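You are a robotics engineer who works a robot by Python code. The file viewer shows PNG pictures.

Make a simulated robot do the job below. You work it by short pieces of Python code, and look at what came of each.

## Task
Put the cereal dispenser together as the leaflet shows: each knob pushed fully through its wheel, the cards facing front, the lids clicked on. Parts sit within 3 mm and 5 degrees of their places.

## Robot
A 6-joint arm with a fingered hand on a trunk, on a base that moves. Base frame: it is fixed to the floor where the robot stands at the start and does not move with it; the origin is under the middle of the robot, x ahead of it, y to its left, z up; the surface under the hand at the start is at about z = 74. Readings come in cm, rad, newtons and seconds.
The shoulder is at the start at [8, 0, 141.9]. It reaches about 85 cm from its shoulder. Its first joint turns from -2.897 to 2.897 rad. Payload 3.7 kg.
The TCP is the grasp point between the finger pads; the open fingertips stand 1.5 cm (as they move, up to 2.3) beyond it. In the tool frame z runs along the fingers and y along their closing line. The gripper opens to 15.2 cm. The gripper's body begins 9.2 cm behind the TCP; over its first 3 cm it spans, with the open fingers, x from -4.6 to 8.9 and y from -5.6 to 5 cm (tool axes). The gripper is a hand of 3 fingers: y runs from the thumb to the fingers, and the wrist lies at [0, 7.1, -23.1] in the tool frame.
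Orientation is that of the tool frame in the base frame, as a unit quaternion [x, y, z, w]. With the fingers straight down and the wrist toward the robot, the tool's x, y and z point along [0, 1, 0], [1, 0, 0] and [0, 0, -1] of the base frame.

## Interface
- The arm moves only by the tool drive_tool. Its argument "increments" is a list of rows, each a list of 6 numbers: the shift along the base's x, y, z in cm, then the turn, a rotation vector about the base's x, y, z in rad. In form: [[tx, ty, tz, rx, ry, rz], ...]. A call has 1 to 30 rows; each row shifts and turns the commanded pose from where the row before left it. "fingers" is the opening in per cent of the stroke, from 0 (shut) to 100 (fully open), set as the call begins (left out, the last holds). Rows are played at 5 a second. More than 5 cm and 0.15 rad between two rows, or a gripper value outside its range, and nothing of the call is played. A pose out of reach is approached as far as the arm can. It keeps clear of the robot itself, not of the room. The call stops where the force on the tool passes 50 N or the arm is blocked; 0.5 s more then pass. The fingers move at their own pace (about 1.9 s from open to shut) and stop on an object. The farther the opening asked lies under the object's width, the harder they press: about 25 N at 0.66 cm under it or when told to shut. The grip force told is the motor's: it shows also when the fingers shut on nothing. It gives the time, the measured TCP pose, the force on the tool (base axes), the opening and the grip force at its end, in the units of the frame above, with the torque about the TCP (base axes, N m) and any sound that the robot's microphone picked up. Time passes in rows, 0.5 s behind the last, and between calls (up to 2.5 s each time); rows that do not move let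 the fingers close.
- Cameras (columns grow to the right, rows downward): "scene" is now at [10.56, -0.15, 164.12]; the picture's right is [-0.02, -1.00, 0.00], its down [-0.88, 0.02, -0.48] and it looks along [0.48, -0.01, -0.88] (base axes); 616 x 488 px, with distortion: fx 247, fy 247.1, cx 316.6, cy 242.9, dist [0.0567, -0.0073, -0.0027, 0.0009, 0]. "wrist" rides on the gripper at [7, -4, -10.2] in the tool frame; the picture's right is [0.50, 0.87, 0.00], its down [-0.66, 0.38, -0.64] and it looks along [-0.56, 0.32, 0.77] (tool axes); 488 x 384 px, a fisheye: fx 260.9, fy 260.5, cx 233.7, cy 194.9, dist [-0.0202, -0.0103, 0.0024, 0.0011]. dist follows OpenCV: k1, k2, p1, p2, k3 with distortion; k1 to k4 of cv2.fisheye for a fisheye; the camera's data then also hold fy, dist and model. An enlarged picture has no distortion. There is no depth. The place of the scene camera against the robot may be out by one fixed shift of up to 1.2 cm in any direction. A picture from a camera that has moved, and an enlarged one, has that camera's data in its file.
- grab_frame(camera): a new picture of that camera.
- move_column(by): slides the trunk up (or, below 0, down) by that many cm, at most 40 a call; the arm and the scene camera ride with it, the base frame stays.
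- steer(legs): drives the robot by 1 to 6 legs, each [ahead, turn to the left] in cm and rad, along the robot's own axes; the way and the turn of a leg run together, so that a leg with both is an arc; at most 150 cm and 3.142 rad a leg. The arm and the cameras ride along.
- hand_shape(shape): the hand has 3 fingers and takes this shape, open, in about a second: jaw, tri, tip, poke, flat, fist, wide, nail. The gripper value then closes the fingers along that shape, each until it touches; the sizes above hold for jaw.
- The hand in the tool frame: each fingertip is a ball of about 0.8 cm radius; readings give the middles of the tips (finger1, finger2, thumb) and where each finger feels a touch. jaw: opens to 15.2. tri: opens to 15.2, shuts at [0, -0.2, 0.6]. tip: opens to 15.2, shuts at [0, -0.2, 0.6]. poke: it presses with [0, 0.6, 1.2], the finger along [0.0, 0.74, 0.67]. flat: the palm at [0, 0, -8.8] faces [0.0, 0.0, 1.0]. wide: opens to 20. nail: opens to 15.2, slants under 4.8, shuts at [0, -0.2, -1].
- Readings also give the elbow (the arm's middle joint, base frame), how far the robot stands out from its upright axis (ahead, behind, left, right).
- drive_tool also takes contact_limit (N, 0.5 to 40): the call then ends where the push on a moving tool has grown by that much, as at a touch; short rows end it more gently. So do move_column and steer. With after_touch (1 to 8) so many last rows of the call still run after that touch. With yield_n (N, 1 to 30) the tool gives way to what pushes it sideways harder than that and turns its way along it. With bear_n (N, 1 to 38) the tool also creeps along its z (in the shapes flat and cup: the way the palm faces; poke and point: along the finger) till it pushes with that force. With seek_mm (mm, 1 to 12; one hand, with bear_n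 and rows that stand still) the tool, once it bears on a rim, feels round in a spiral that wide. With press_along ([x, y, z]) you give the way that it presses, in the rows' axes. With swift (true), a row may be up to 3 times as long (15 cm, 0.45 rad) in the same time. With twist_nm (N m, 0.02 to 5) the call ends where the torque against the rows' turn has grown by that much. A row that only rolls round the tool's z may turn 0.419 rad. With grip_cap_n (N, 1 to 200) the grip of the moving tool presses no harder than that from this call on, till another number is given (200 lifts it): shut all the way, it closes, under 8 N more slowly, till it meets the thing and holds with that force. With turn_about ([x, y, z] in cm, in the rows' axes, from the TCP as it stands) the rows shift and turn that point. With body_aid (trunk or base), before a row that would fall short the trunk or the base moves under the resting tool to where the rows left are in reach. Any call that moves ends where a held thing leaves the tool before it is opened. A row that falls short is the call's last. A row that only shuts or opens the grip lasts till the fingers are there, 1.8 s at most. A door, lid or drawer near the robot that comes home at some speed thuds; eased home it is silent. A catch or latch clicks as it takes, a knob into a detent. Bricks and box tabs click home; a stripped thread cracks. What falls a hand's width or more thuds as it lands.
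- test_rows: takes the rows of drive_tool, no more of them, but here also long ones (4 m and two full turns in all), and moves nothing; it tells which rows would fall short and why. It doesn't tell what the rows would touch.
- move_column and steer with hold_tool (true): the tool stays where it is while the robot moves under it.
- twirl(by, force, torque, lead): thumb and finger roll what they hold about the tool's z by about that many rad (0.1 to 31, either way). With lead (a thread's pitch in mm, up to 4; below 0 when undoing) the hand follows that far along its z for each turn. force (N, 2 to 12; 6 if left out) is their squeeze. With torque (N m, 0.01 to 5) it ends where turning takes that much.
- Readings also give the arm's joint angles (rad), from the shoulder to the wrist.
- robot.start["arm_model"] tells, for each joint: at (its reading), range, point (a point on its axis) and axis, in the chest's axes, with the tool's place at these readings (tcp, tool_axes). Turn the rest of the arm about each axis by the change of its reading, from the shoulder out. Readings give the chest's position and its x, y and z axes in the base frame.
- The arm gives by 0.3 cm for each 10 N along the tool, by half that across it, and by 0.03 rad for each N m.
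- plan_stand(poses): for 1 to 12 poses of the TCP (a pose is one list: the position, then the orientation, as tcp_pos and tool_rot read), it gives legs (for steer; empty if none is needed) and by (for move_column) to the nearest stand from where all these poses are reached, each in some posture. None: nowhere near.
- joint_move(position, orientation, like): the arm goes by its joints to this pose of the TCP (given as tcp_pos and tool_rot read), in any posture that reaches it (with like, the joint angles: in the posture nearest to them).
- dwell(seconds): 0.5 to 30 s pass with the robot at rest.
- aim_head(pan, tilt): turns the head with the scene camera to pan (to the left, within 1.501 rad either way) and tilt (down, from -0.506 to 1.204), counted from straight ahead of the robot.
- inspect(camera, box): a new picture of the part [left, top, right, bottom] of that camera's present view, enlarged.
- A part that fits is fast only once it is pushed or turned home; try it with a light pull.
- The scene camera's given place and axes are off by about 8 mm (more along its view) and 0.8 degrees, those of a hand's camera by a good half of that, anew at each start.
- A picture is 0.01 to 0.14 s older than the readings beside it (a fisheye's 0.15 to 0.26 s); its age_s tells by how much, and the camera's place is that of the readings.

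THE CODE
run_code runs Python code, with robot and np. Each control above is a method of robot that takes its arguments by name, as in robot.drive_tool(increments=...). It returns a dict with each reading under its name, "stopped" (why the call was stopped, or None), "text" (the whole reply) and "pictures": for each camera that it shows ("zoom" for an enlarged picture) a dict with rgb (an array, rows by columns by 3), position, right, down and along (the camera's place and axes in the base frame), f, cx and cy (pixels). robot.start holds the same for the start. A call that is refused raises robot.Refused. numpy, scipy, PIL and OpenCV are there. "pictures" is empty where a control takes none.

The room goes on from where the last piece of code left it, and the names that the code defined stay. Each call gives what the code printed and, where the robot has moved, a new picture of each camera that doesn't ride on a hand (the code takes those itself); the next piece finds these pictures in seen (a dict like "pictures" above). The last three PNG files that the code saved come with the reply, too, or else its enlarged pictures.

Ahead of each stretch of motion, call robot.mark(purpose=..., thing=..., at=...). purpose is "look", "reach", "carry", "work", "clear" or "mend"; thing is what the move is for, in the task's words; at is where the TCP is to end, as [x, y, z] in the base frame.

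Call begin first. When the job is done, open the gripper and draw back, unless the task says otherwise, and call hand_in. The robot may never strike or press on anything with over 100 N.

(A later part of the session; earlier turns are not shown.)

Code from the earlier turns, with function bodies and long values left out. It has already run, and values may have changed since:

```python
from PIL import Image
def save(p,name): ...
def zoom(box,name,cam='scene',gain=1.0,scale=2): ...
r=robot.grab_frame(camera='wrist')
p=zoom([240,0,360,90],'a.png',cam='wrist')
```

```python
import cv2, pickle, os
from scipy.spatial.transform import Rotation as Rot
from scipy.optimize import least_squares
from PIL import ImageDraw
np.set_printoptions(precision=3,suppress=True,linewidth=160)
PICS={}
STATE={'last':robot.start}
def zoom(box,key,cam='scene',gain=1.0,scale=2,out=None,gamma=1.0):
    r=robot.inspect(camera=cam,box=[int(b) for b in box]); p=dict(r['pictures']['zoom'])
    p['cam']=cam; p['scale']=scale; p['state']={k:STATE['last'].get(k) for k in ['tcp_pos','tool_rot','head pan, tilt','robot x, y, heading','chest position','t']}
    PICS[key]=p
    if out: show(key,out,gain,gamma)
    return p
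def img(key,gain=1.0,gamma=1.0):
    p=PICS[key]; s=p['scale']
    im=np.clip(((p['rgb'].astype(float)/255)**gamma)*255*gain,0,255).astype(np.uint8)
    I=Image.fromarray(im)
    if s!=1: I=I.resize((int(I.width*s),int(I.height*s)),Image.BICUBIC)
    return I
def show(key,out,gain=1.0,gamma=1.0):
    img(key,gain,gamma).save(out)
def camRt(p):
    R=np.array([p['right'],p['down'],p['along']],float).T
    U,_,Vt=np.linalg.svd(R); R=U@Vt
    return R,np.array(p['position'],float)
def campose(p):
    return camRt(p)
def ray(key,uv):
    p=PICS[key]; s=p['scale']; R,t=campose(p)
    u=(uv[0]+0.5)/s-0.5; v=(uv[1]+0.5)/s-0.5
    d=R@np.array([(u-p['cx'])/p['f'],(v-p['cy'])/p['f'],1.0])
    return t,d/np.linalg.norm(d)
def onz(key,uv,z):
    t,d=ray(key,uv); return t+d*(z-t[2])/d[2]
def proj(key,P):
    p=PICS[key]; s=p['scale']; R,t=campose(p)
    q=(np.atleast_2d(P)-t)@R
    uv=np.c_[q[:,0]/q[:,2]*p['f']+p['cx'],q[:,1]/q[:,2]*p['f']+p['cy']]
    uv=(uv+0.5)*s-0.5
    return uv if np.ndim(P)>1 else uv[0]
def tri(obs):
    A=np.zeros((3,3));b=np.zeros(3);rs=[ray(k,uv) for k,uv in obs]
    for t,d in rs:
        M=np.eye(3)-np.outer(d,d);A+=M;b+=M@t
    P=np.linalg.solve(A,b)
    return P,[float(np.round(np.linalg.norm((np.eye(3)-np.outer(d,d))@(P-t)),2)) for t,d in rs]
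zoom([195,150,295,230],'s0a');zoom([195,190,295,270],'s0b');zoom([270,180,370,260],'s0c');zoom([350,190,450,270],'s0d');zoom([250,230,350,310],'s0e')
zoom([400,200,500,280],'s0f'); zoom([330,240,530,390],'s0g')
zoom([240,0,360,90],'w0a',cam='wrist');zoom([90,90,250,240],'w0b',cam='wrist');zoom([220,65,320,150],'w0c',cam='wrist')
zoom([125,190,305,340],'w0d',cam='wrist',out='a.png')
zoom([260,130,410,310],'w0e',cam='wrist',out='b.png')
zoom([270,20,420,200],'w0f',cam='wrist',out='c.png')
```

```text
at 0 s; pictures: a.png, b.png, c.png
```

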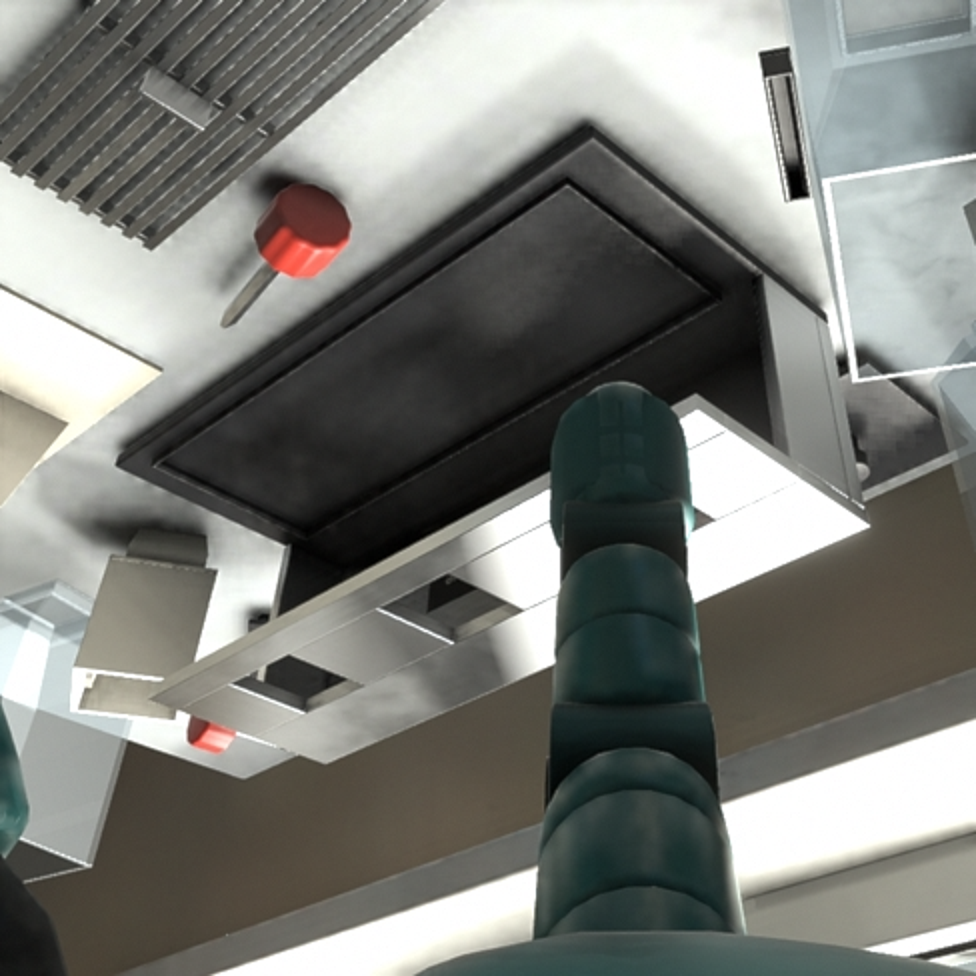

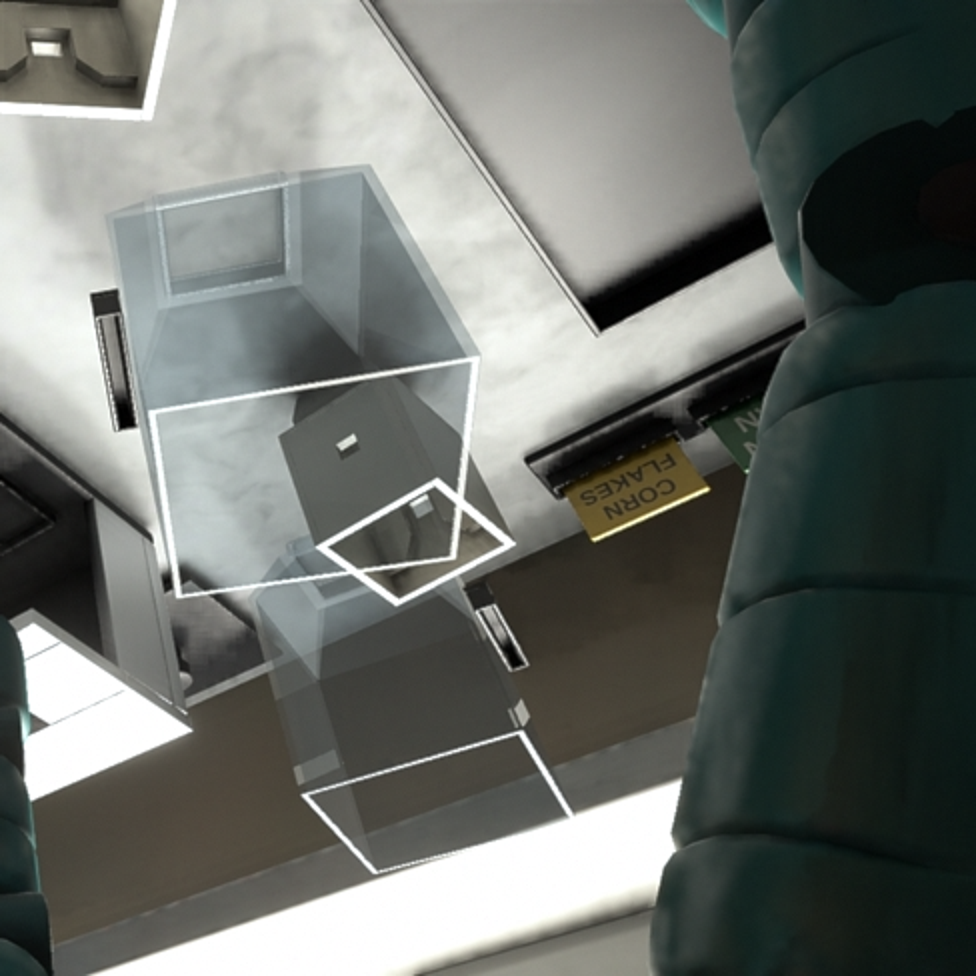

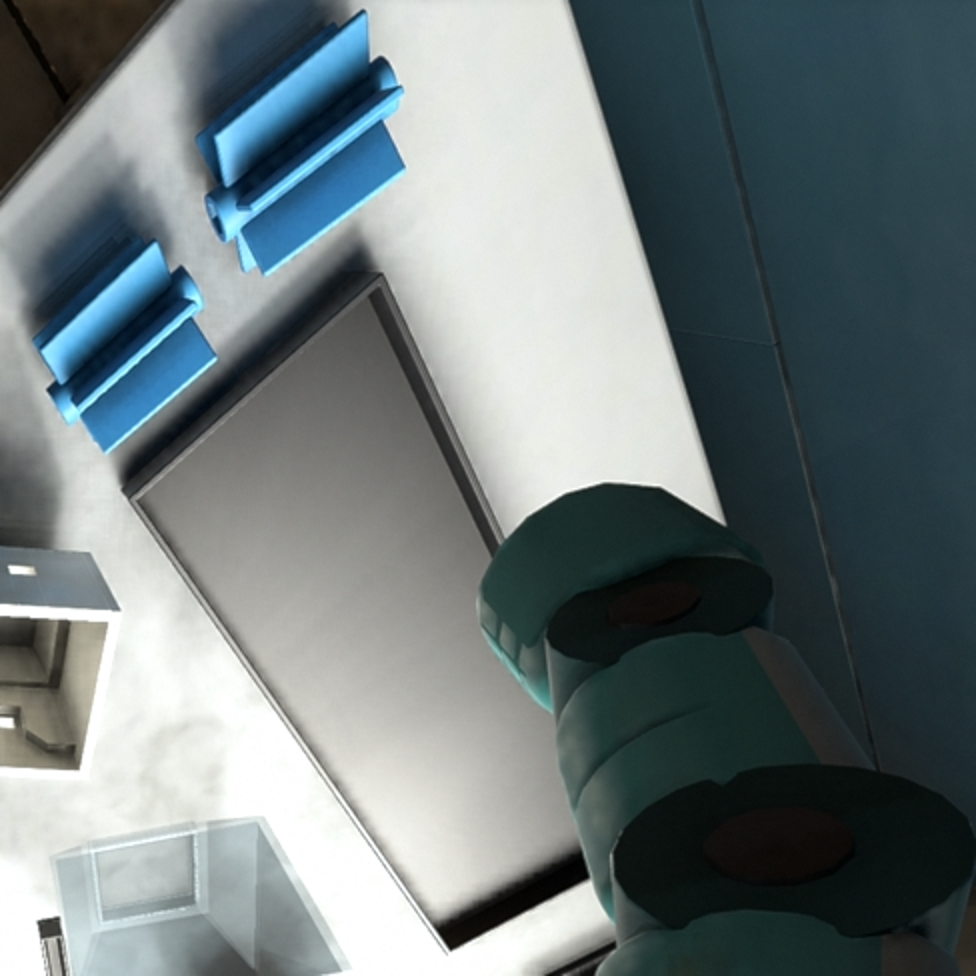

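```python
M={
'base_FL':[('s0c',(92,842)),('w0d',(590,137))],
'rim_FL':[('s0c',(172,824)),('w0d',(567,185))],
'top_FL':[('s0c',(104,493)),('w0d',(697,407))],
'top_BL':[('s0c',(236,187)),('w0d',(870,522))],
'top_FR':[('s0d',(414,671)),('w0d',(153,700))],
'top_BR':[('s0d',(475,332)),('w0d',(327,764))],
'h1a':[('s0b',(258,280)),('w0e',(478,356))],
'h1b':[('s0b',(458,487)),('w0e',(152,411))],
'h1c':[('s0b',(741,284)),('w0e',(177,597))],
'h1d':[('s0b',(535,92)),('w0e',(455,558))],
'ho2a':[('s0a',(627,619)),('w0e',(437,480))],
'ho2b':[('s0a',(808,645)),('w0e',(318,547))],
'ho2c':[('s0a',(864,493)),('w0e',(396,604))],
'ho2d':[('s0a',(689,467)),('w0e',(514,543))],
'h2a':[('s0a',(800,285)),('w0e',(523,731))],
'h2b':[('s0a',(1074,382)),('w0e',(303,795))],
'h2c':[('s0a',(1221,173)),('w0e',(376,872))],
'cardYl':[('s0a',(629,319)),('w0e',(710,488))],
'cardYr':[('s0a',(777,347)),('w0e',(595,541))],
'k1tip':[('s0e',(960,495)),('w0d',(224,325))],
'grille_BR':[('s0e',(880,655)),('w0b',(381,852))],
}
for k,o in M.items(): print(k,*tri(o))
```

```text
base_FL [57.68  15.004 73.385] [0.34, 0.34]
rim_FL [57.943 12.24  74.104] [0.36, 0.36]
top_FL [63.853 13.343 85.53 ] [0.52, 0.52]
top_BL [76.039  9.688 85.461] [0.61, 0.61]
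top_FR [ 51.673 -24.571  86.54 ] [0.39, 0.39]
top_BR [ 63.618 -28.264  86.445] [0.45, 0.45]
h1a [66.172 36.409 88.211] [0.72, 0.72]
h1b [58.349 29.01  88.331] [0.58, 0.58]
h1c [65.263 21.335 88.692] [0.65, 0.65]
h1d [72.984 28.725 88.659] [0.77, 0.77]
ho2a [76.203 27.682 82.276] [0.75, 0.75]
ho2b [74.941 21.413 82.234] [0.71, 0.71]
ho2c [81.399 20.031 82.312] [0.69, 0.69]
ho2d [82.791 26.296 82.25 ] [0.72, 0.72]
h2a [84.982 21.404 88.829] [0.84, 0.84]
h2b [80.268 11.929 88.964] [0.73, 0.73]
h2c [89.642  7.351 88.888] [0.76, 0.76]
cardYl [94.812 31.116 77.064] [0.83, 0.83]
cardYr [93.196 25.252 77.099] [0.79, 0.79]
k1tip [46.792 -5.551 75.065] [0.15, 0.15]
grille_BR [41.803 -2.859 74.12 ] [0.07, 0.07]
at 0 s; pictures: none, as the robot has not moved
```

```python
CAL={'wrist':np.zeros(6),'scene':np.zeros(6)}   # rotvec (cam axes), shift (cam axes, cm)
def campose(p,cal=None):
    R,t=camRt(p); c=(cal or CAL)[p['cam']]
    R2=R@Rot.from_rotvec(c[:3]).as_matrix(); t2=t+R@c[3:]
    if 'adj' in p:
        a=p['adj']; t2=t2+a[3:]; R2=Rot.from_rotvec(a[:3]).as_matrix()@R2
    return R2,t2
def projp(p,P,cal):
    s=p['scale']; R,t=campose(p,cal); q=(P-t)@R
    return (np.array([q[0]/q[2]*p['f']+p['cx'],q[1]/q[2]*p['f']+p['cy']])+0.5)*s-0.5
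SAMEZ=[['top_FL','top_BL','top_FR','top_BR'],['h1a','h1b','h1c','h1d','h2a','h2b','h2c'],['ho2a','ho2b','ho2c','ho2d'],['cardYl','cardYr']]
PT={}
def BA(verbose=True,zfix={}):
    names=list(M); P0=np.array([tri(M[n])[0] for n in names])
    def unpack(x): return {'wrist':x[:6],'scene':x[6:12]},x[12:].reshape(-1,3)
    def res(x):
        cal,P=unpack(x); out=[]
        poses={}
        for n,Pn in zip(names,P):
            for k,uv in M[n]:
                p=PICS[k]
                if k not in poses: poses[k]=campose(p,cal)
                R,t=poses[k]; q=(Pn-t)@R; s=p['scale']
                e=(np.array([q[0]/q[2]*p['f']+p['cx'],q[1]/q[2]*p['f']+p['cy']])+0.5)*s-0.5-np.array(uv)
                sig=np.hypot(1.5,0.0007*p['f']*s)
                out+=list(e/sig)
        for g in SAMEZ:
            z=np.array([P[names.index(n)][2] for n in g if n in names]); out+=list((z-z.mean())/0.03)
        for n,(z,sg) in zfix.items(): out.append((P[names.index(n)][2]-z)/sg)
        out+=list(cal['wrist'][:3]/0.006)+list(cal['wrist'][3:]/0.35)+list(cal['scene'][:3]/0.012)+list(cal['scene'][3:]/1.0)
        return np.array(out)
    x0=np.r_[CAL['wrist'],CAL['scene'],P0.ravel()]
    s=least_squares(res,x0,loss='soft_l1',f_scale=2.0)
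    cal,P=unpack(s.x); CAL['wrist']=cal['wrist'].copy(); CAL['scene']=cal['scene'].copy()
    for n,Pn in zip(names,P):
        PT[n]=Pn
        if verbose: print(n,Pn,[np.round(np.linalg.norm(proj(k,Pn)-uv),1) for k,uv in M[n]])
    print(CAL, 'cost',s.cost)
    J=s.jac; C=np.linalg.inv(J.T@J); print('sd',np.sqrt(np.diag(C))[:12])
BA(zfix={'base_FL':(74.8,0.5),'grille_BR':(74.6,0.4)})
AM=robot.start['arm_model']
Q0=np.array(AM['at']); AX=np.array(AM['axis']); APT=np.array(AM['point']); RNG=np.array(AM['range'])
T0=np.eye(4); T0[:3,:3]=np.array(AM['tool_axes']).T; T0[:3,3]=AM['tcp']
U,_,Vt=np.linalg.svd(T0[:3,:3]); T0[:3,:3]=U@Vt
JI=[0,1,3,4,5,6]
def rotm(a,th):
    a=a/np.linalg.norm(a);K=np.array([[0,-a[2],a[1]],[a[2],0,-a[0]],[-a[1],a[0],0]]);return np.eye(3)+np.sin(th)*K+(1-np.cos(th))*K@K
def fk(q,full=False):
    T=np.eye(4);pts=[];axs=[]
    for i in JI:
        pts.append(T[:3,:3]@APT[i]+T[:3,3]); axs.append(T[:3,:3]@AX[i])
        R=rotm(AX[i],q[i]-Q0[i]);A=np.eye(4);A[:3,:3]=R;A[:3,3]=APT[i]-R@APT[i];T=T@A
    T=T@T0
    return (T,np.array(pts),np.array(axs)) if full else T
T,pts,axs=fk(np.zeros(7),True);print(T,pts,axs,sep='\n')
```

```text
base_FL [57.731 16.265 74.834] [np.float64(0.3), np.float64(0.2)]
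rim_FL [58.04  13.507 75.42 ] [np.float64(0.4), np.float64(0.3)]
top_FL [63.89  14.489 86.555] [np.float64(1.1), np.float64(0.6)]
top_BL [75.992 10.754 86.547] [np.float64(1.9), np.float64(2.1)]
top_FR [ 52.218 -23.808  86.557] [np.float64(1.3), np.float64(1.4)]
top_BR [ 64.19  -27.563  86.558] [np.float64(0.4), np.float64(0.8)]
h1a [65.653 37.198 89.909] [np.float64(1.3), np.float64(0.4)]
h1b [58.079 30.081 89.903] [np.float64(1.5), np.float64(0.6)]
h1c [65.124 22.417 89.903] [np.float64(0.7), np.float64(0.4)]
h1d [72.766 29.611 89.912] [np.float64(1.4), np.float64(0.9)]
ho2a [75.963 28.597 83.667] [np.float64(1.9), np.float64(1.6)]
ho2b [74.683 22.443 83.656] [np.float64(1.5), np.float64(0.7)]
ho2c [81.164 21.014 83.657] [np.float64(1.1), np.float64(1.0)]
ho2d [82.494 27.191 83.66 ] [np.float64(1.7), np.float64(0.8)]
h2a [84.948 22.269 89.908] [np.float64(1.3), np.float64(0.8)]
h2b [80.314 12.877 89.906] [np.float64(0.1), np.float64(0.1)]
h2c [89.665  8.261 89.898] [np.float64(1.3), np.float64(1.3)]
cardYl [94.502 31.928 78.595] [np.float64(0.5), np.float64(0.3)]
cardYr [92.903 26.141 78.593] [np.float64(0.7), np.float64(0.3)]
k1tip [47.25  -4.353 75.636] [np.float64(1.2), np.float64(0.9)]
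grille_BR [42.291 -1.633 74.702] [np.float64(1.3), np.float64(0.8)]
{'wrist': array([-0.001,  0.008,  0.005, -0.031, -0.101,  0.243]), 'scene': array([ 0.005, -0.005,  0.004, -0.662, -0.51 , -1.297])} cost 8.164507820471918
sd [0.003 0.005 0.005 0.337 0.321 0.345 0.005 0.007 0.006 0.688 0.502 0.81 ]
[[ -0.      0.766   0.643  17.407]
 [  1.     -0.      0.     -0.012]
 [  0.      0.643  -0.766 -82.49 ]
 [  0.      0.      0.      1.   ]]
[[  8.     -0.02    9.83 ]
 [  7.999  -0.019   0.01 ]
 [ 11.501  -0.016 -34.112]
 [  7.999  -0.018 -42.492]
 [  7.994  -0.008 -60.288]
 [  7.996  -0.011 -67.294]]
[[ 0.  0. -1.]
 [ 0. -1. -0.]
 [ 0. -1. -0.]
 [ 0.  0. -1.]
 [ 0. -1. -0.]
 [ 0.  0. -1.]]
at 0 s; pictures: none, as the robot has not moved
```

```python
print('table front',onz('w0b',(612,0),74),onz('w0b',(0,705),74),onz('w0a',(400,0),74))
print('table left',onz('w0f',(570,0),74),onz('w0f',(724,520),74),onz('s0a',(303,205),74))
print('table back',onz('s0c',(335,45),74),onz('s0d',(1232,318),74))
print('tray',onz('w0f',(127,495),75.5),onz('w0f',(384,274),75.5),onz('w0f',(449,953),75.5),onz('s0a',(277,520),75.5))
print('grille',onz('w0b',(696,163),74.7),onz('w0b',(172,735),74.7),onz('w0b',(381,852),74.7),onz('s0b',(563,900),74.7))
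print('base',onz('w0d',(118,463),74.83),'rim',onz('w0d',(155,466),75.4),onz('w0d',(722,298),75.4),onz('w0d',(307,540),75.4))
print('holes',[onz('s0c',u,86.555) for u in [(272,474),(432,513),(479,380),(322,346),(657,566),(823,604),(861,467),(699,431)]],[onz('s0d',u,86.555) for u in [(90,538),(265,578),(292,436),(124,398)]])
show('s0g','a.png',1.5)
zoom([200,90,400,250],'s0h',out='b.png')
zoom([0,150,130,384],'w0g',cam='wrist',out='c.png')
```

```text
table front [37.663 36.08  74.   ] [26.072 -1.416 74.   ] [44.354 57.444 74.   ]
table left [55.329 63.654 74.   ] [75.617 57.301 74.   ] [105.666  47.815  74.   ]
table back [93.574  8.626 74.   ] [ 72.568 -59.681  74.   ]
tray [51.639 44.993 75.5  ] [55.119 55.436 75.5  ] [84.355 34.964 75.5  ] [87.604 45.341 75.5  ]
grille [41.644 33.343 74.7  ] [32.673  1.148 74.7  ] [42.255 -1.616 74.7  ] [51.528 30.327 74.7  ]
base [ 46.015 -21.264  74.83 ] rim [ 47.946 -19.526  75.4  ] [69.121 10.287 75.4  ] [ 59.031 -23.119  75.4  ]
holes [array([64.497,  9.249, 86.555]), array([62.886,  4.219, 86.555]), array([67.936,  2.707, 86.555]), array([69.428,  7.756, 86.555]), array([60.73 , -2.725, 86.555]), array([59.208, -7.758, 86.555]), array([64.231, -9.274, 86.555]), array([65.752, -4.244, 86.555])] [array([ 57.009, -14.692,  86.555]), array([ 55.465, -19.806,  86.555]), array([ 60.488, -21.288,  86.555]), array([ 62.033, -16.258,  86.555])]
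at 0 s; pictures: a.png, b.png, c.png
```

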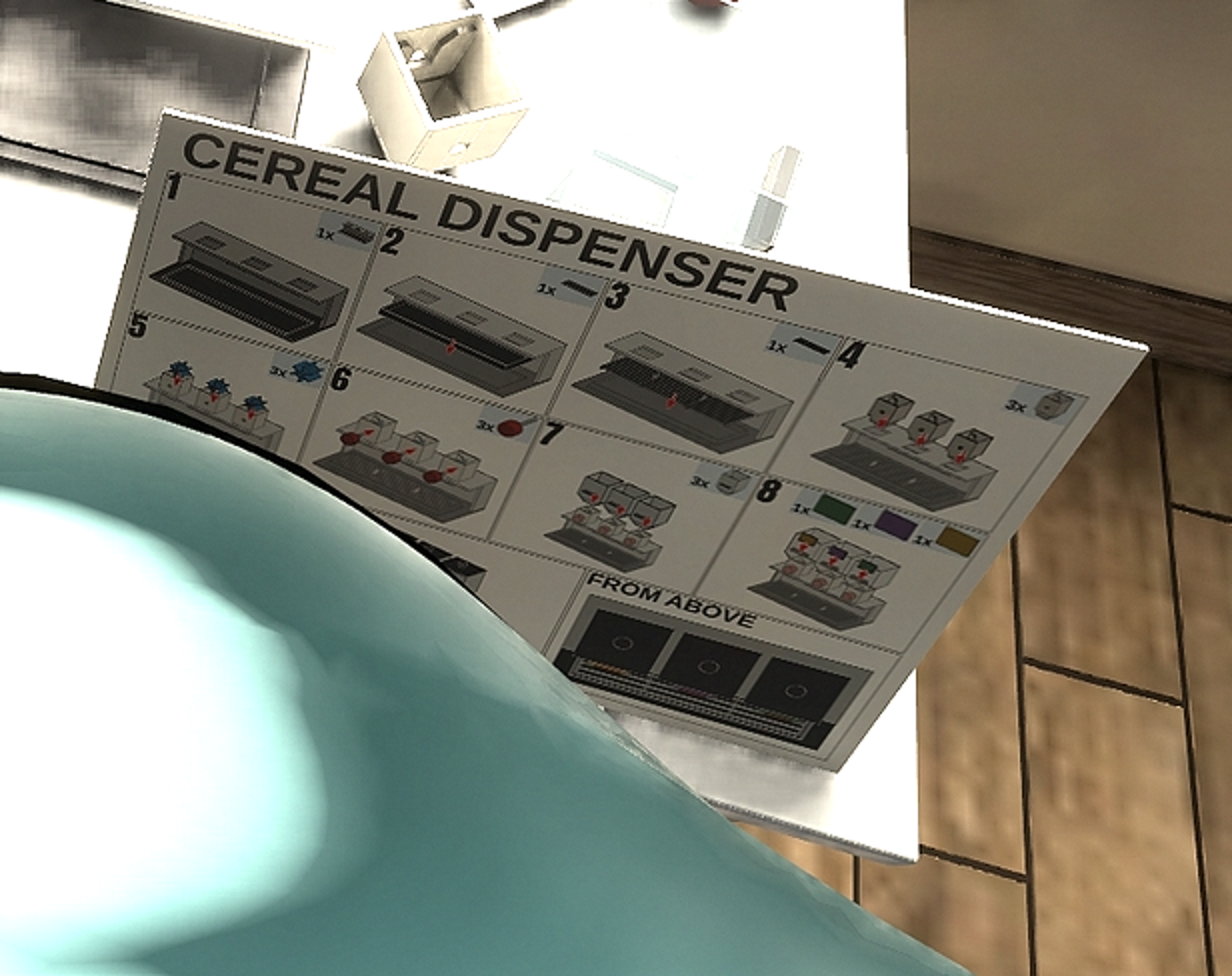

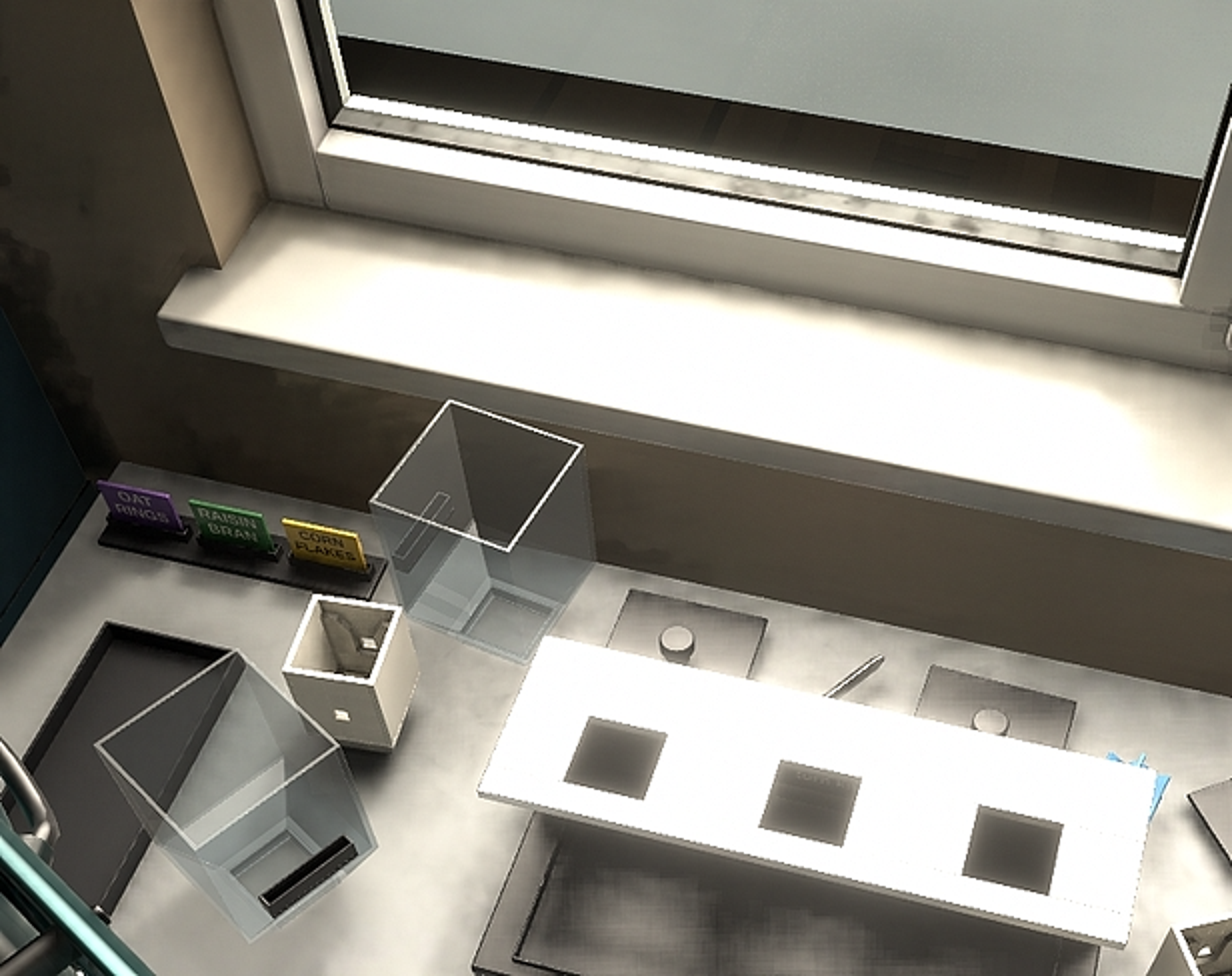

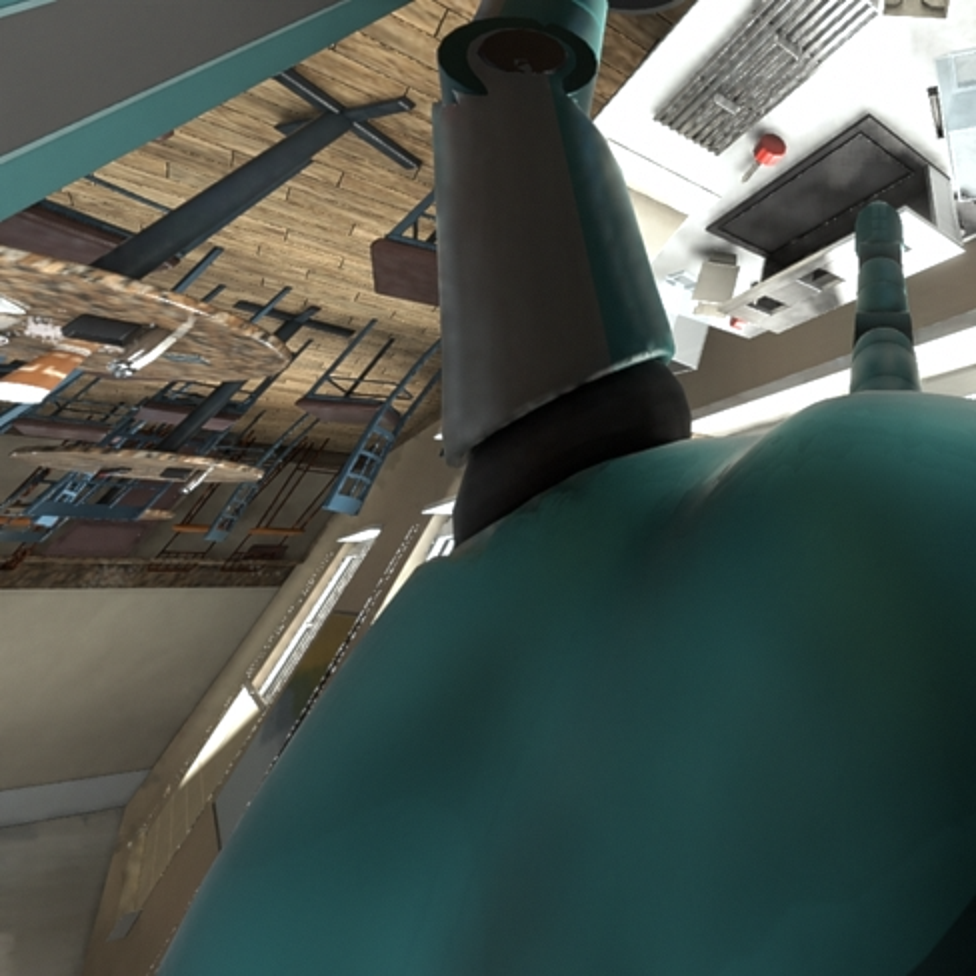

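```python
YAW=np.arctan2(*( (PT['top_FL']-PT['top_FR'])[[1,0]] ))-np.pi/2
ORG=np.array([62.48,-6.0,0])
def Rz(a): return Rot.from_euler('z',a).as_matrix()
def toS(P): return (np.asarray(P,float)-ORG)@Rz(YAW)
def toB(P): return np.asarray(P,float)@Rz(YAW).T+ORG
print(np.degrees(YAW))
for n in PT: print(n,toS(PT[n]))
def oz(k,uv,z): return toS(onz(k,uv,z))
print('robot',toS([0,0,0]))
print('table front',oz('w0b',(612,0),74),oz('w0b',(0,705),74),oz('w0a',(400,0),74),oz('s0g',(918,860),74))
print('table left',oz('w0f',(570,0),74),oz('w0f',(724,520),74),oz('s0a',(303,205),74))
print('table back',oz('s0c',(335,45),74),oz('s0d',(1232,318),74))
print('tray',oz('w0f',(127,495),75.5),oz('w0f',(384,274),75.5),oz('w0f',(449,953),75.5),oz('s0a',(277,520),75.5))
print('grille',oz('w0b',(696,163),74.7),oz('w0b',(172,735),74.7),oz('w0b',(381,852),74.7),oz('s0b',(563,900),74.7))
print('base',oz('w0d',(118,463),74.83),'rim',oz('w0d',(155,466),75.4),oz('w0d',(722,298),75.4),oz('w0d',(307,540),75.4))
print('leaflet BR',oz('s0g',(838,772),74))
for z in [100,105,108,110,112]: print(z,oz('s0g',(162,110),z),oz('s0g',(1147,347),z))
print('leaflet foot',oz('s0e',(1213,551),74.3),oz('w0d',(162,370),74.3),oz('w0b',(20,799),74.3))
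print('lid1',[oz('s0c',u,75) for u in [(404,96),(675,156)]],oz('s0c',(495,192),77.5))
print('lid2',[oz('s0d',u,75) for u in [(32,123),(317,196)]],oz('s0d',(147,232),77.5))
print('lid3',[oz('s0d',u,75) for u in [(535,379),(802,287),(970,526)]],oz('s0d',(769,413),77.5))
print('knob2 tip',oz('s0c',(900,231),75.8),'knob3',oz('s0d',(1124,321),75.8),oz('s0d',(1137,530),76.1),'knob1',oz('s0e',(677,475),76.1))
print('wheel3',oz('s0d',(440,320),76.5),'wheel1',oz('w0a',(305,580),76.3),'wheel2',oz('w0a',(595,255),76.3))
print('ho3',[oz('s0d',u,83.66) for u in [(505,640),(697,592),(789,785),(591,829)]])
print('ho1',[oz('w0c',u,83.66) for u in [(195,427),(641,453),(555,879),(160,857)]])
print('h3',[oz('s0d',u,89.9) for u in [(1043,532),(931,820)]])
print('cards',[oz('s0a',u,78.6) for u in [(261,242),(401,269),(444,281),(585,309),(629,319),(777,347)]])
for z in [85,90,95,100]: print('sill',z,oz('s0h',(160,315),z),oz('s0h',(1232,527),z),oz('s0h',(218,267),z))
```

```text
-16.9504852669282
base_FL [-11.034  19.914  74.834]
rim_FL [-9.934 17.365 75.42 ]
top_FL [-4.625 20.01  86.555]
top_BL [ 8.041 19.966 86.547]
top_FR [ -4.625 -20.026  86.557]
top_BR [  7.922 -20.128  86.558]
h1a [-9.559 42.247 89.909]
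h1b [-14.729  33.23   89.903]
h1c [-5.756 27.953 89.903]
h1d [-0.543 37.063 89.912]
ho2a [ 2.811 37.025 83.667]
ho2b [ 3.38  30.765 83.656]
ho2c [ 9.996 31.288 83.657]
ho2d [ 9.468 37.584 83.66 ]
h2a [13.25  33.591 89.908]
h2b [11.556 23.256 89.906]
h2c [21.846 21.567 89.898]
cardYl [19.573 45.616 78.595]
cardYr [19.73  39.614 78.593]
k1tip [-15.048  -2.864  75.636]
grille_BR [-20.585  -1.709  74.702]
robot [-61.515 -12.476   0.   ]
table front [-36.008  33.017  74.   ] [-36.163  -6.229  74.   ] [-35.835  55.403  74.   ] [-36.378 -57.213  74.   ]
table left [-27.147  64.543  74.   ] [-5.888 64.381 74.   ] [25.62  64.068 74.   ]
table back [25.479 23.056 74.   ] [ 25.3   -48.408  74.   ]
tray [-25.236  45.617  75.5  ] [-24.952  56.621  75.5  ] [ 8.981 45.562 75.5  ] [ 9.064 56.436 75.5  ]
grille [-31.402  31.559  74.7  ] [-30.596  -1.853  74.7  ] [-20.625  -1.703  74.7  ] [-21.067  31.555  74.7  ]
base [-11.3   -19.401  74.83 ] rim [ -9.959 -17.176  75.4  ] [ 1.604 17.516 75.4  ] [  1.692 -17.381  75.4  ]
leaflet BR [-33.23  -53.291  74.   ]
100 [-18.084 -10.871 100.   ] [-17.997 -53.293 100.   ]
105 [-20.651 -10.724 105.   ] [-20.571 -49.908 105.   ]
108 [-22.191 -10.636 108.   ] [-22.115 -47.877 108.   ]
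110 [-23.218 -10.578 110.   ] [-23.145 -46.523 110.   ]
112 [-24.244 -10.519 112.   ] [-24.174 -45.169 112.   ]
leaflet foot [-14.178 -11.084  74.3  ] [-14.395 -10.298  74.3  ] [-33.18  -10.643  74.3  ]
lid1 [array([22.86 , 19.324, 75.   ]), array([22.735,  8.41 , 75.   ])] [17.271 13.929 77.5  ]
lid2 [array([21.766, -4.412, 75.   ]), array([ 21.2  , -15.286,  75.   ])] [15.996 -9.506 77.5  ]
lid3 [array([ 15.182, -24.09 ,  75.   ]), array([ 21.759, -32.927,  75.   ]), array([ 13.03, -39.41,  75.  ])] [ 14.053 -31.624  77.5  ]
knob2 tip [20.807 -0.775 75.8  ] knob3 [ 22.636 -43.922  75.8  ] [ 13.589 -44.553  76.1  ] knob1 [-16.934   5.997  76.1  ]
wheel3 [ 15.704 -20.269  76.5  ] wheel1 [-29.695  48.46   76.3  ] wheel2 [-30.232  55.846  76.3  ]
ho3 [array([ -1.12 , -22.971,  83.66 ]), array([  2.16 , -28.487,  83.66 ]), array([ -3.84 , -31.821,  83.66 ]), array([ -6.876, -26.279,  83.66 ])]
ho1 [array([-29.374,  38.8  ,  83.66 ]), array([-24.762,  43.2  ,  83.66 ]), array([-20.044,  38.287,  83.66 ]), array([-24.722,  33.883,  83.66 ])]
h3 [array([  2.722, -36.441,  89.9  ]), array([ -7.542, -33.931,  89.9  ])]
cards [array([19.495, 61.095, 78.6  ]), array([19.625, 55.19 , 78.6  ]), array([19.487, 53.309, 78.6  ]), array([19.577, 47.446, 78.6  ]), array([19.546, 45.606, 78.6  ]), array([19.705, 39.584, 78.6  ])]
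sill 85 [31.284 59.199 85.   ] [ 31.007 -22.588  85.   ] [37.538 57.195 85.   ]
sill 90 [26.129 54.966 90.   ] [ 25.869 -21.741  90.   ] [31.995 53.086 90.   ]
sill 95 [20.974 50.734 95.   ] [ 20.732 -20.894  95.   ] [26.451 48.978 95.   ]
sill 100 [ 15.819  46.501 100.   ] [ 15.594 -20.047 100.   ] [ 20.908  44.87  100.   ]
at 0 s; pictures: none, as the robot has not moved
```

```python
zoom([0,0,190,190],'w0h',cam='wrist',out='a.png',gamma=0.6)
zoom([330,0,488,200],'w0i',cam='wrist',out='b.png',gamma=0.6)
zoom([40,110,260,330],'s0i',out='c.png',gamma=0.7)
def line_az(obs):
    # edges along b: solve (a,z)
    A=[];B=[]
    for k,uv in obs:
        t,d=ray(k,uv); t=toS(t); d=d@Rz(YAW)
        n=np.array([d[2],-d[0]]); n/=np.linalg.norm(n); A.append(n);B.append(n@t[[0,2]])
    return np.linalg.lstsq(np.array(A),np.array(B),rcond=None)[0]
print('sill top',line_az([('s0h',(1232,527)),('w0d',(976,718)),('w0d',(722,802))]))
print('sill bot',line_az([('s0h',(1232,557)),('w0d',(976,672)),('w0d',(728,760))]))
```

```text
sill top [28.931 87.02 ]
sill bot [28.273 84.968]
at 0 s; pictures: a.png, b.png, c.png
```

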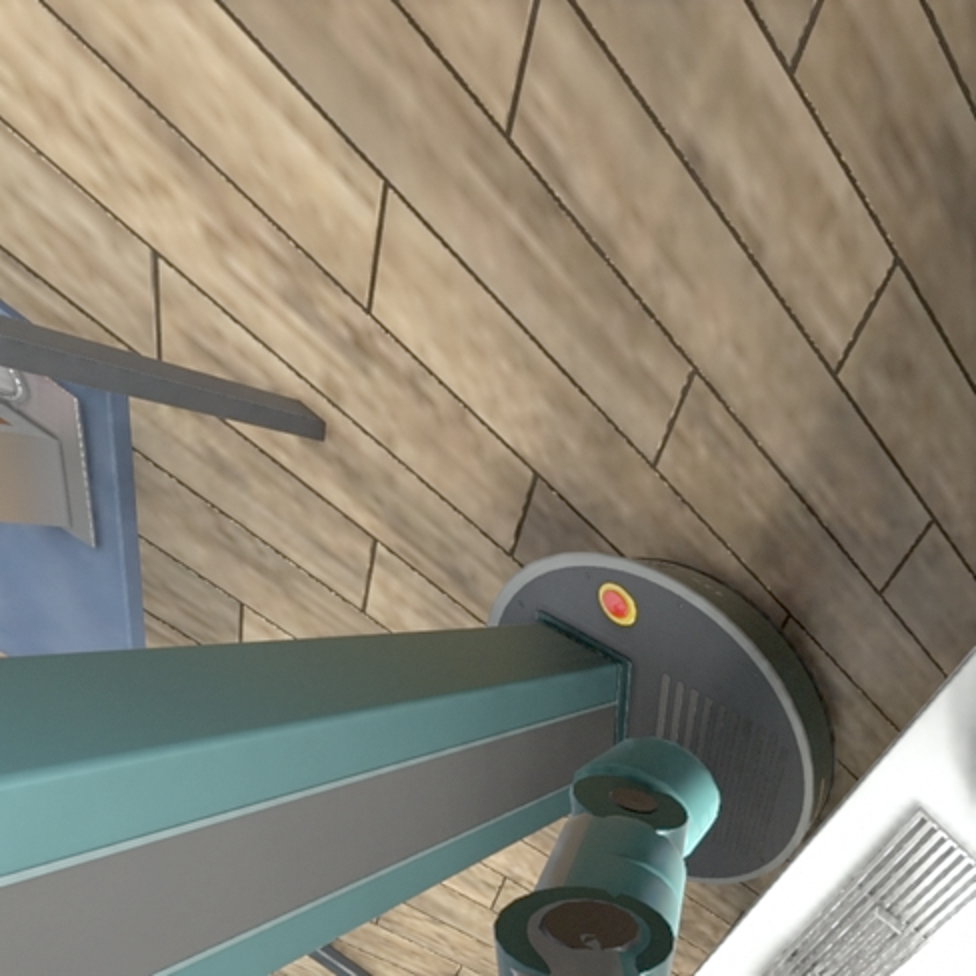

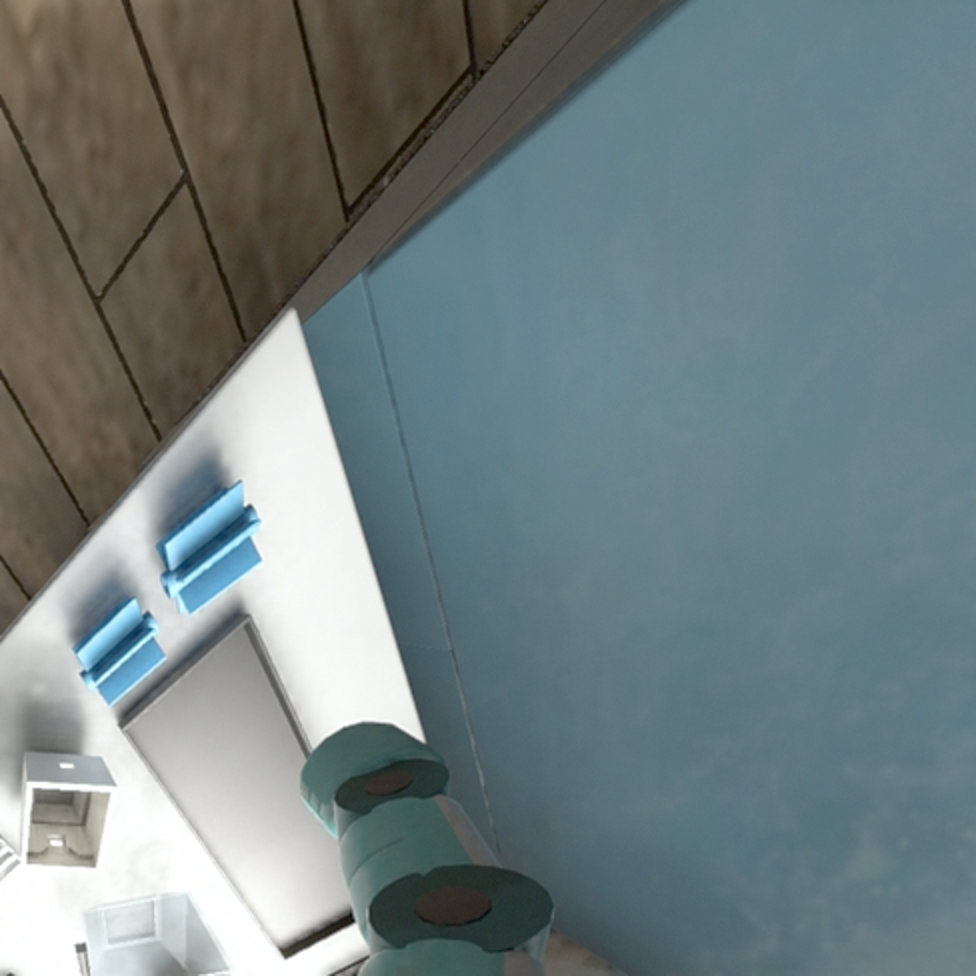

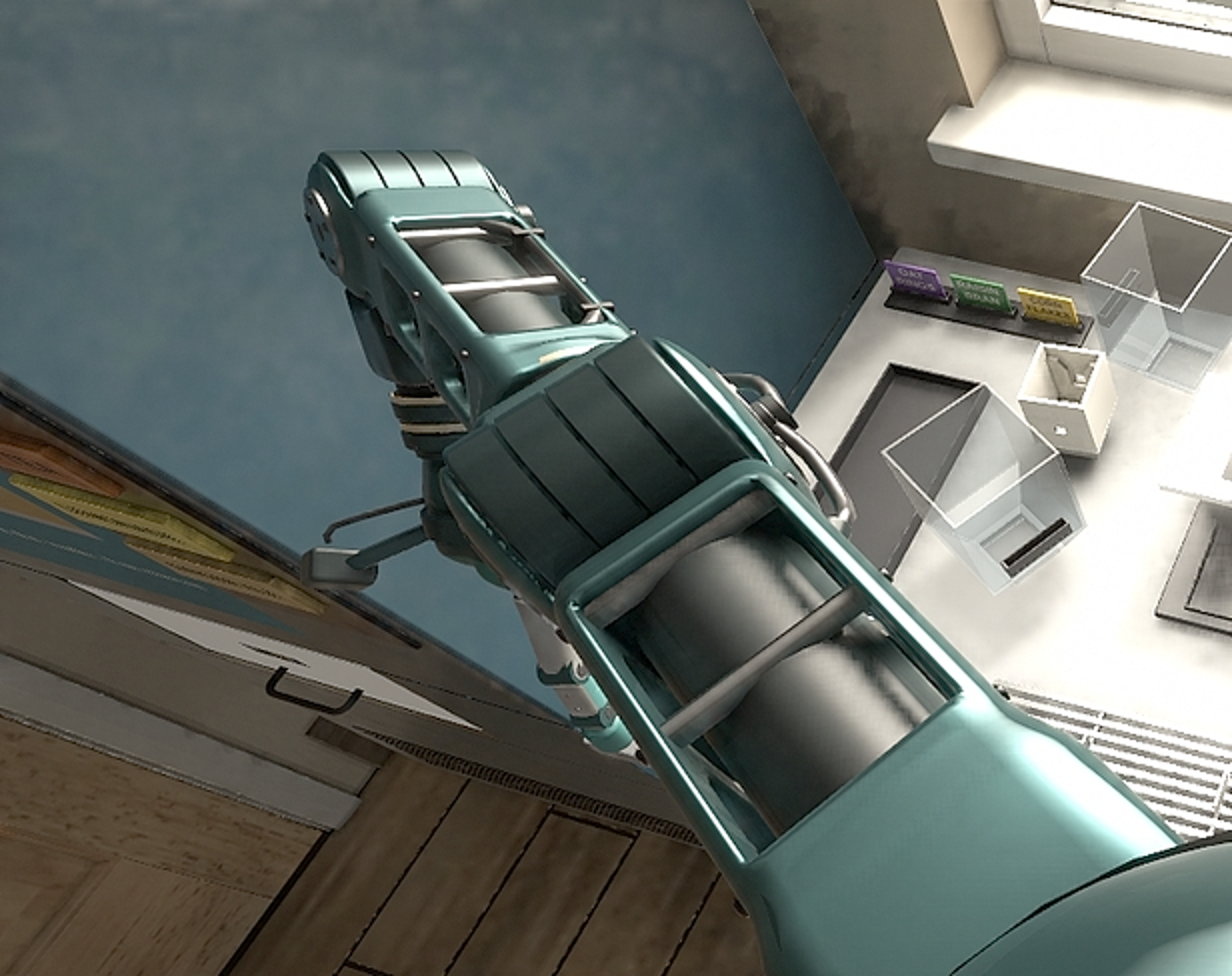

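```python
def line_xy(obs):
    A=[];B=[]
    for k,uv in obs:
        t,d=ray(k,uv)
        n=np.array([d[1],-d[0]]); n/=np.linalg.norm(n); A.append(n);B.append(n@t[:2])
    return np.r_[np.linalg.lstsq(np.array(A),np.array(B),rcond=None)[0],0]
print('fridge front edge',toS(line_xy([('w0i',(690,0)),('w0i',(367,272)),('s0i',(0,375)),('s0i',(420,645))])))
rim=[(493,612),(530,565),(580,551),(680,578),(760,650),(808,740),(815,820),(770,873),(720,882)]
for z in [15,20,25,30,35]:
    P=np.array([onz('w0h',u,z) for u in rim])[:,:2]
    s=np.linalg.lstsq(np.c_[2*P,np.ones(len(P))],(P**2).sum(1),rcond=None)[0]
    print(z,s[:2],np.sqrt(s[2]+s[0]**2+s[1]**2),'col',onz('w0h',(622,663),z),onz('w0h',(540,620),z))
```

```text
fridge front edge [-32.424  78.197   0.   ]
15 [-3.106 -3.602] 29.148284787299364 col [-11.718   8.183  15.   ] [-24.159   7.959  15.   ]
20 [-1.002 -1.029] 27.70242512223306 col [-9.187 10.171 20.   ] [-21.01    9.958  20.   ]
25 [1.102 1.543] 26.25656545716676 col [-6.656 12.158 25.   ] [-17.862  11.957  25.   ]
30 [3.206 4.115] 24.81070579210047 col [-4.124 14.146 30.   ] [-14.713  13.956  30.   ]
35 [5.31  6.688] 23.364846127034177 col [-1.593 16.134 35.   ] [-11.565  15.955  35.   ]
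at 0 s; pictures: none, as the robot has not moved
```

```python
zoom([0,70,130,200],'w0j',cam='wrist',out='a.png',gamma=0.6)
zoom([350,70,488,200],'w0k',cam='wrist',out='b.png',gamma=0.6)
zoom([190,235,290,365],'w0l',cam='wrist',out='c.png',gamma=0.6)
def toolT(st):
    T=np.eye(4);T[:3,:3]=Rot.from_quat(st['tool_rot']).as_matrix();T[:3,3]=st['tcp_pos'];return T
T=toolT(robot.start)
for k in ['w0j','w0k','w0l']:
    print(k,[proj(k,T[:3,:3]@np.array(f)+T[:3,3]) for f in robot.start['fingertips']])
```

```text
w0j [array([1943.752,  495.821]), array([1341.355, 1102.792]), array([713.86 , 494.938])]
w0k [array([316.781, 789.102]), array([  10.875, 1097.33 ]), array([-307.776,  788.653])]
w0l [array([1474.273, -827.265]), array([430.211, 224.726]), array([-657.354, -828.795])]
at 0 s; pictures: a.png, b.png, c.png
```

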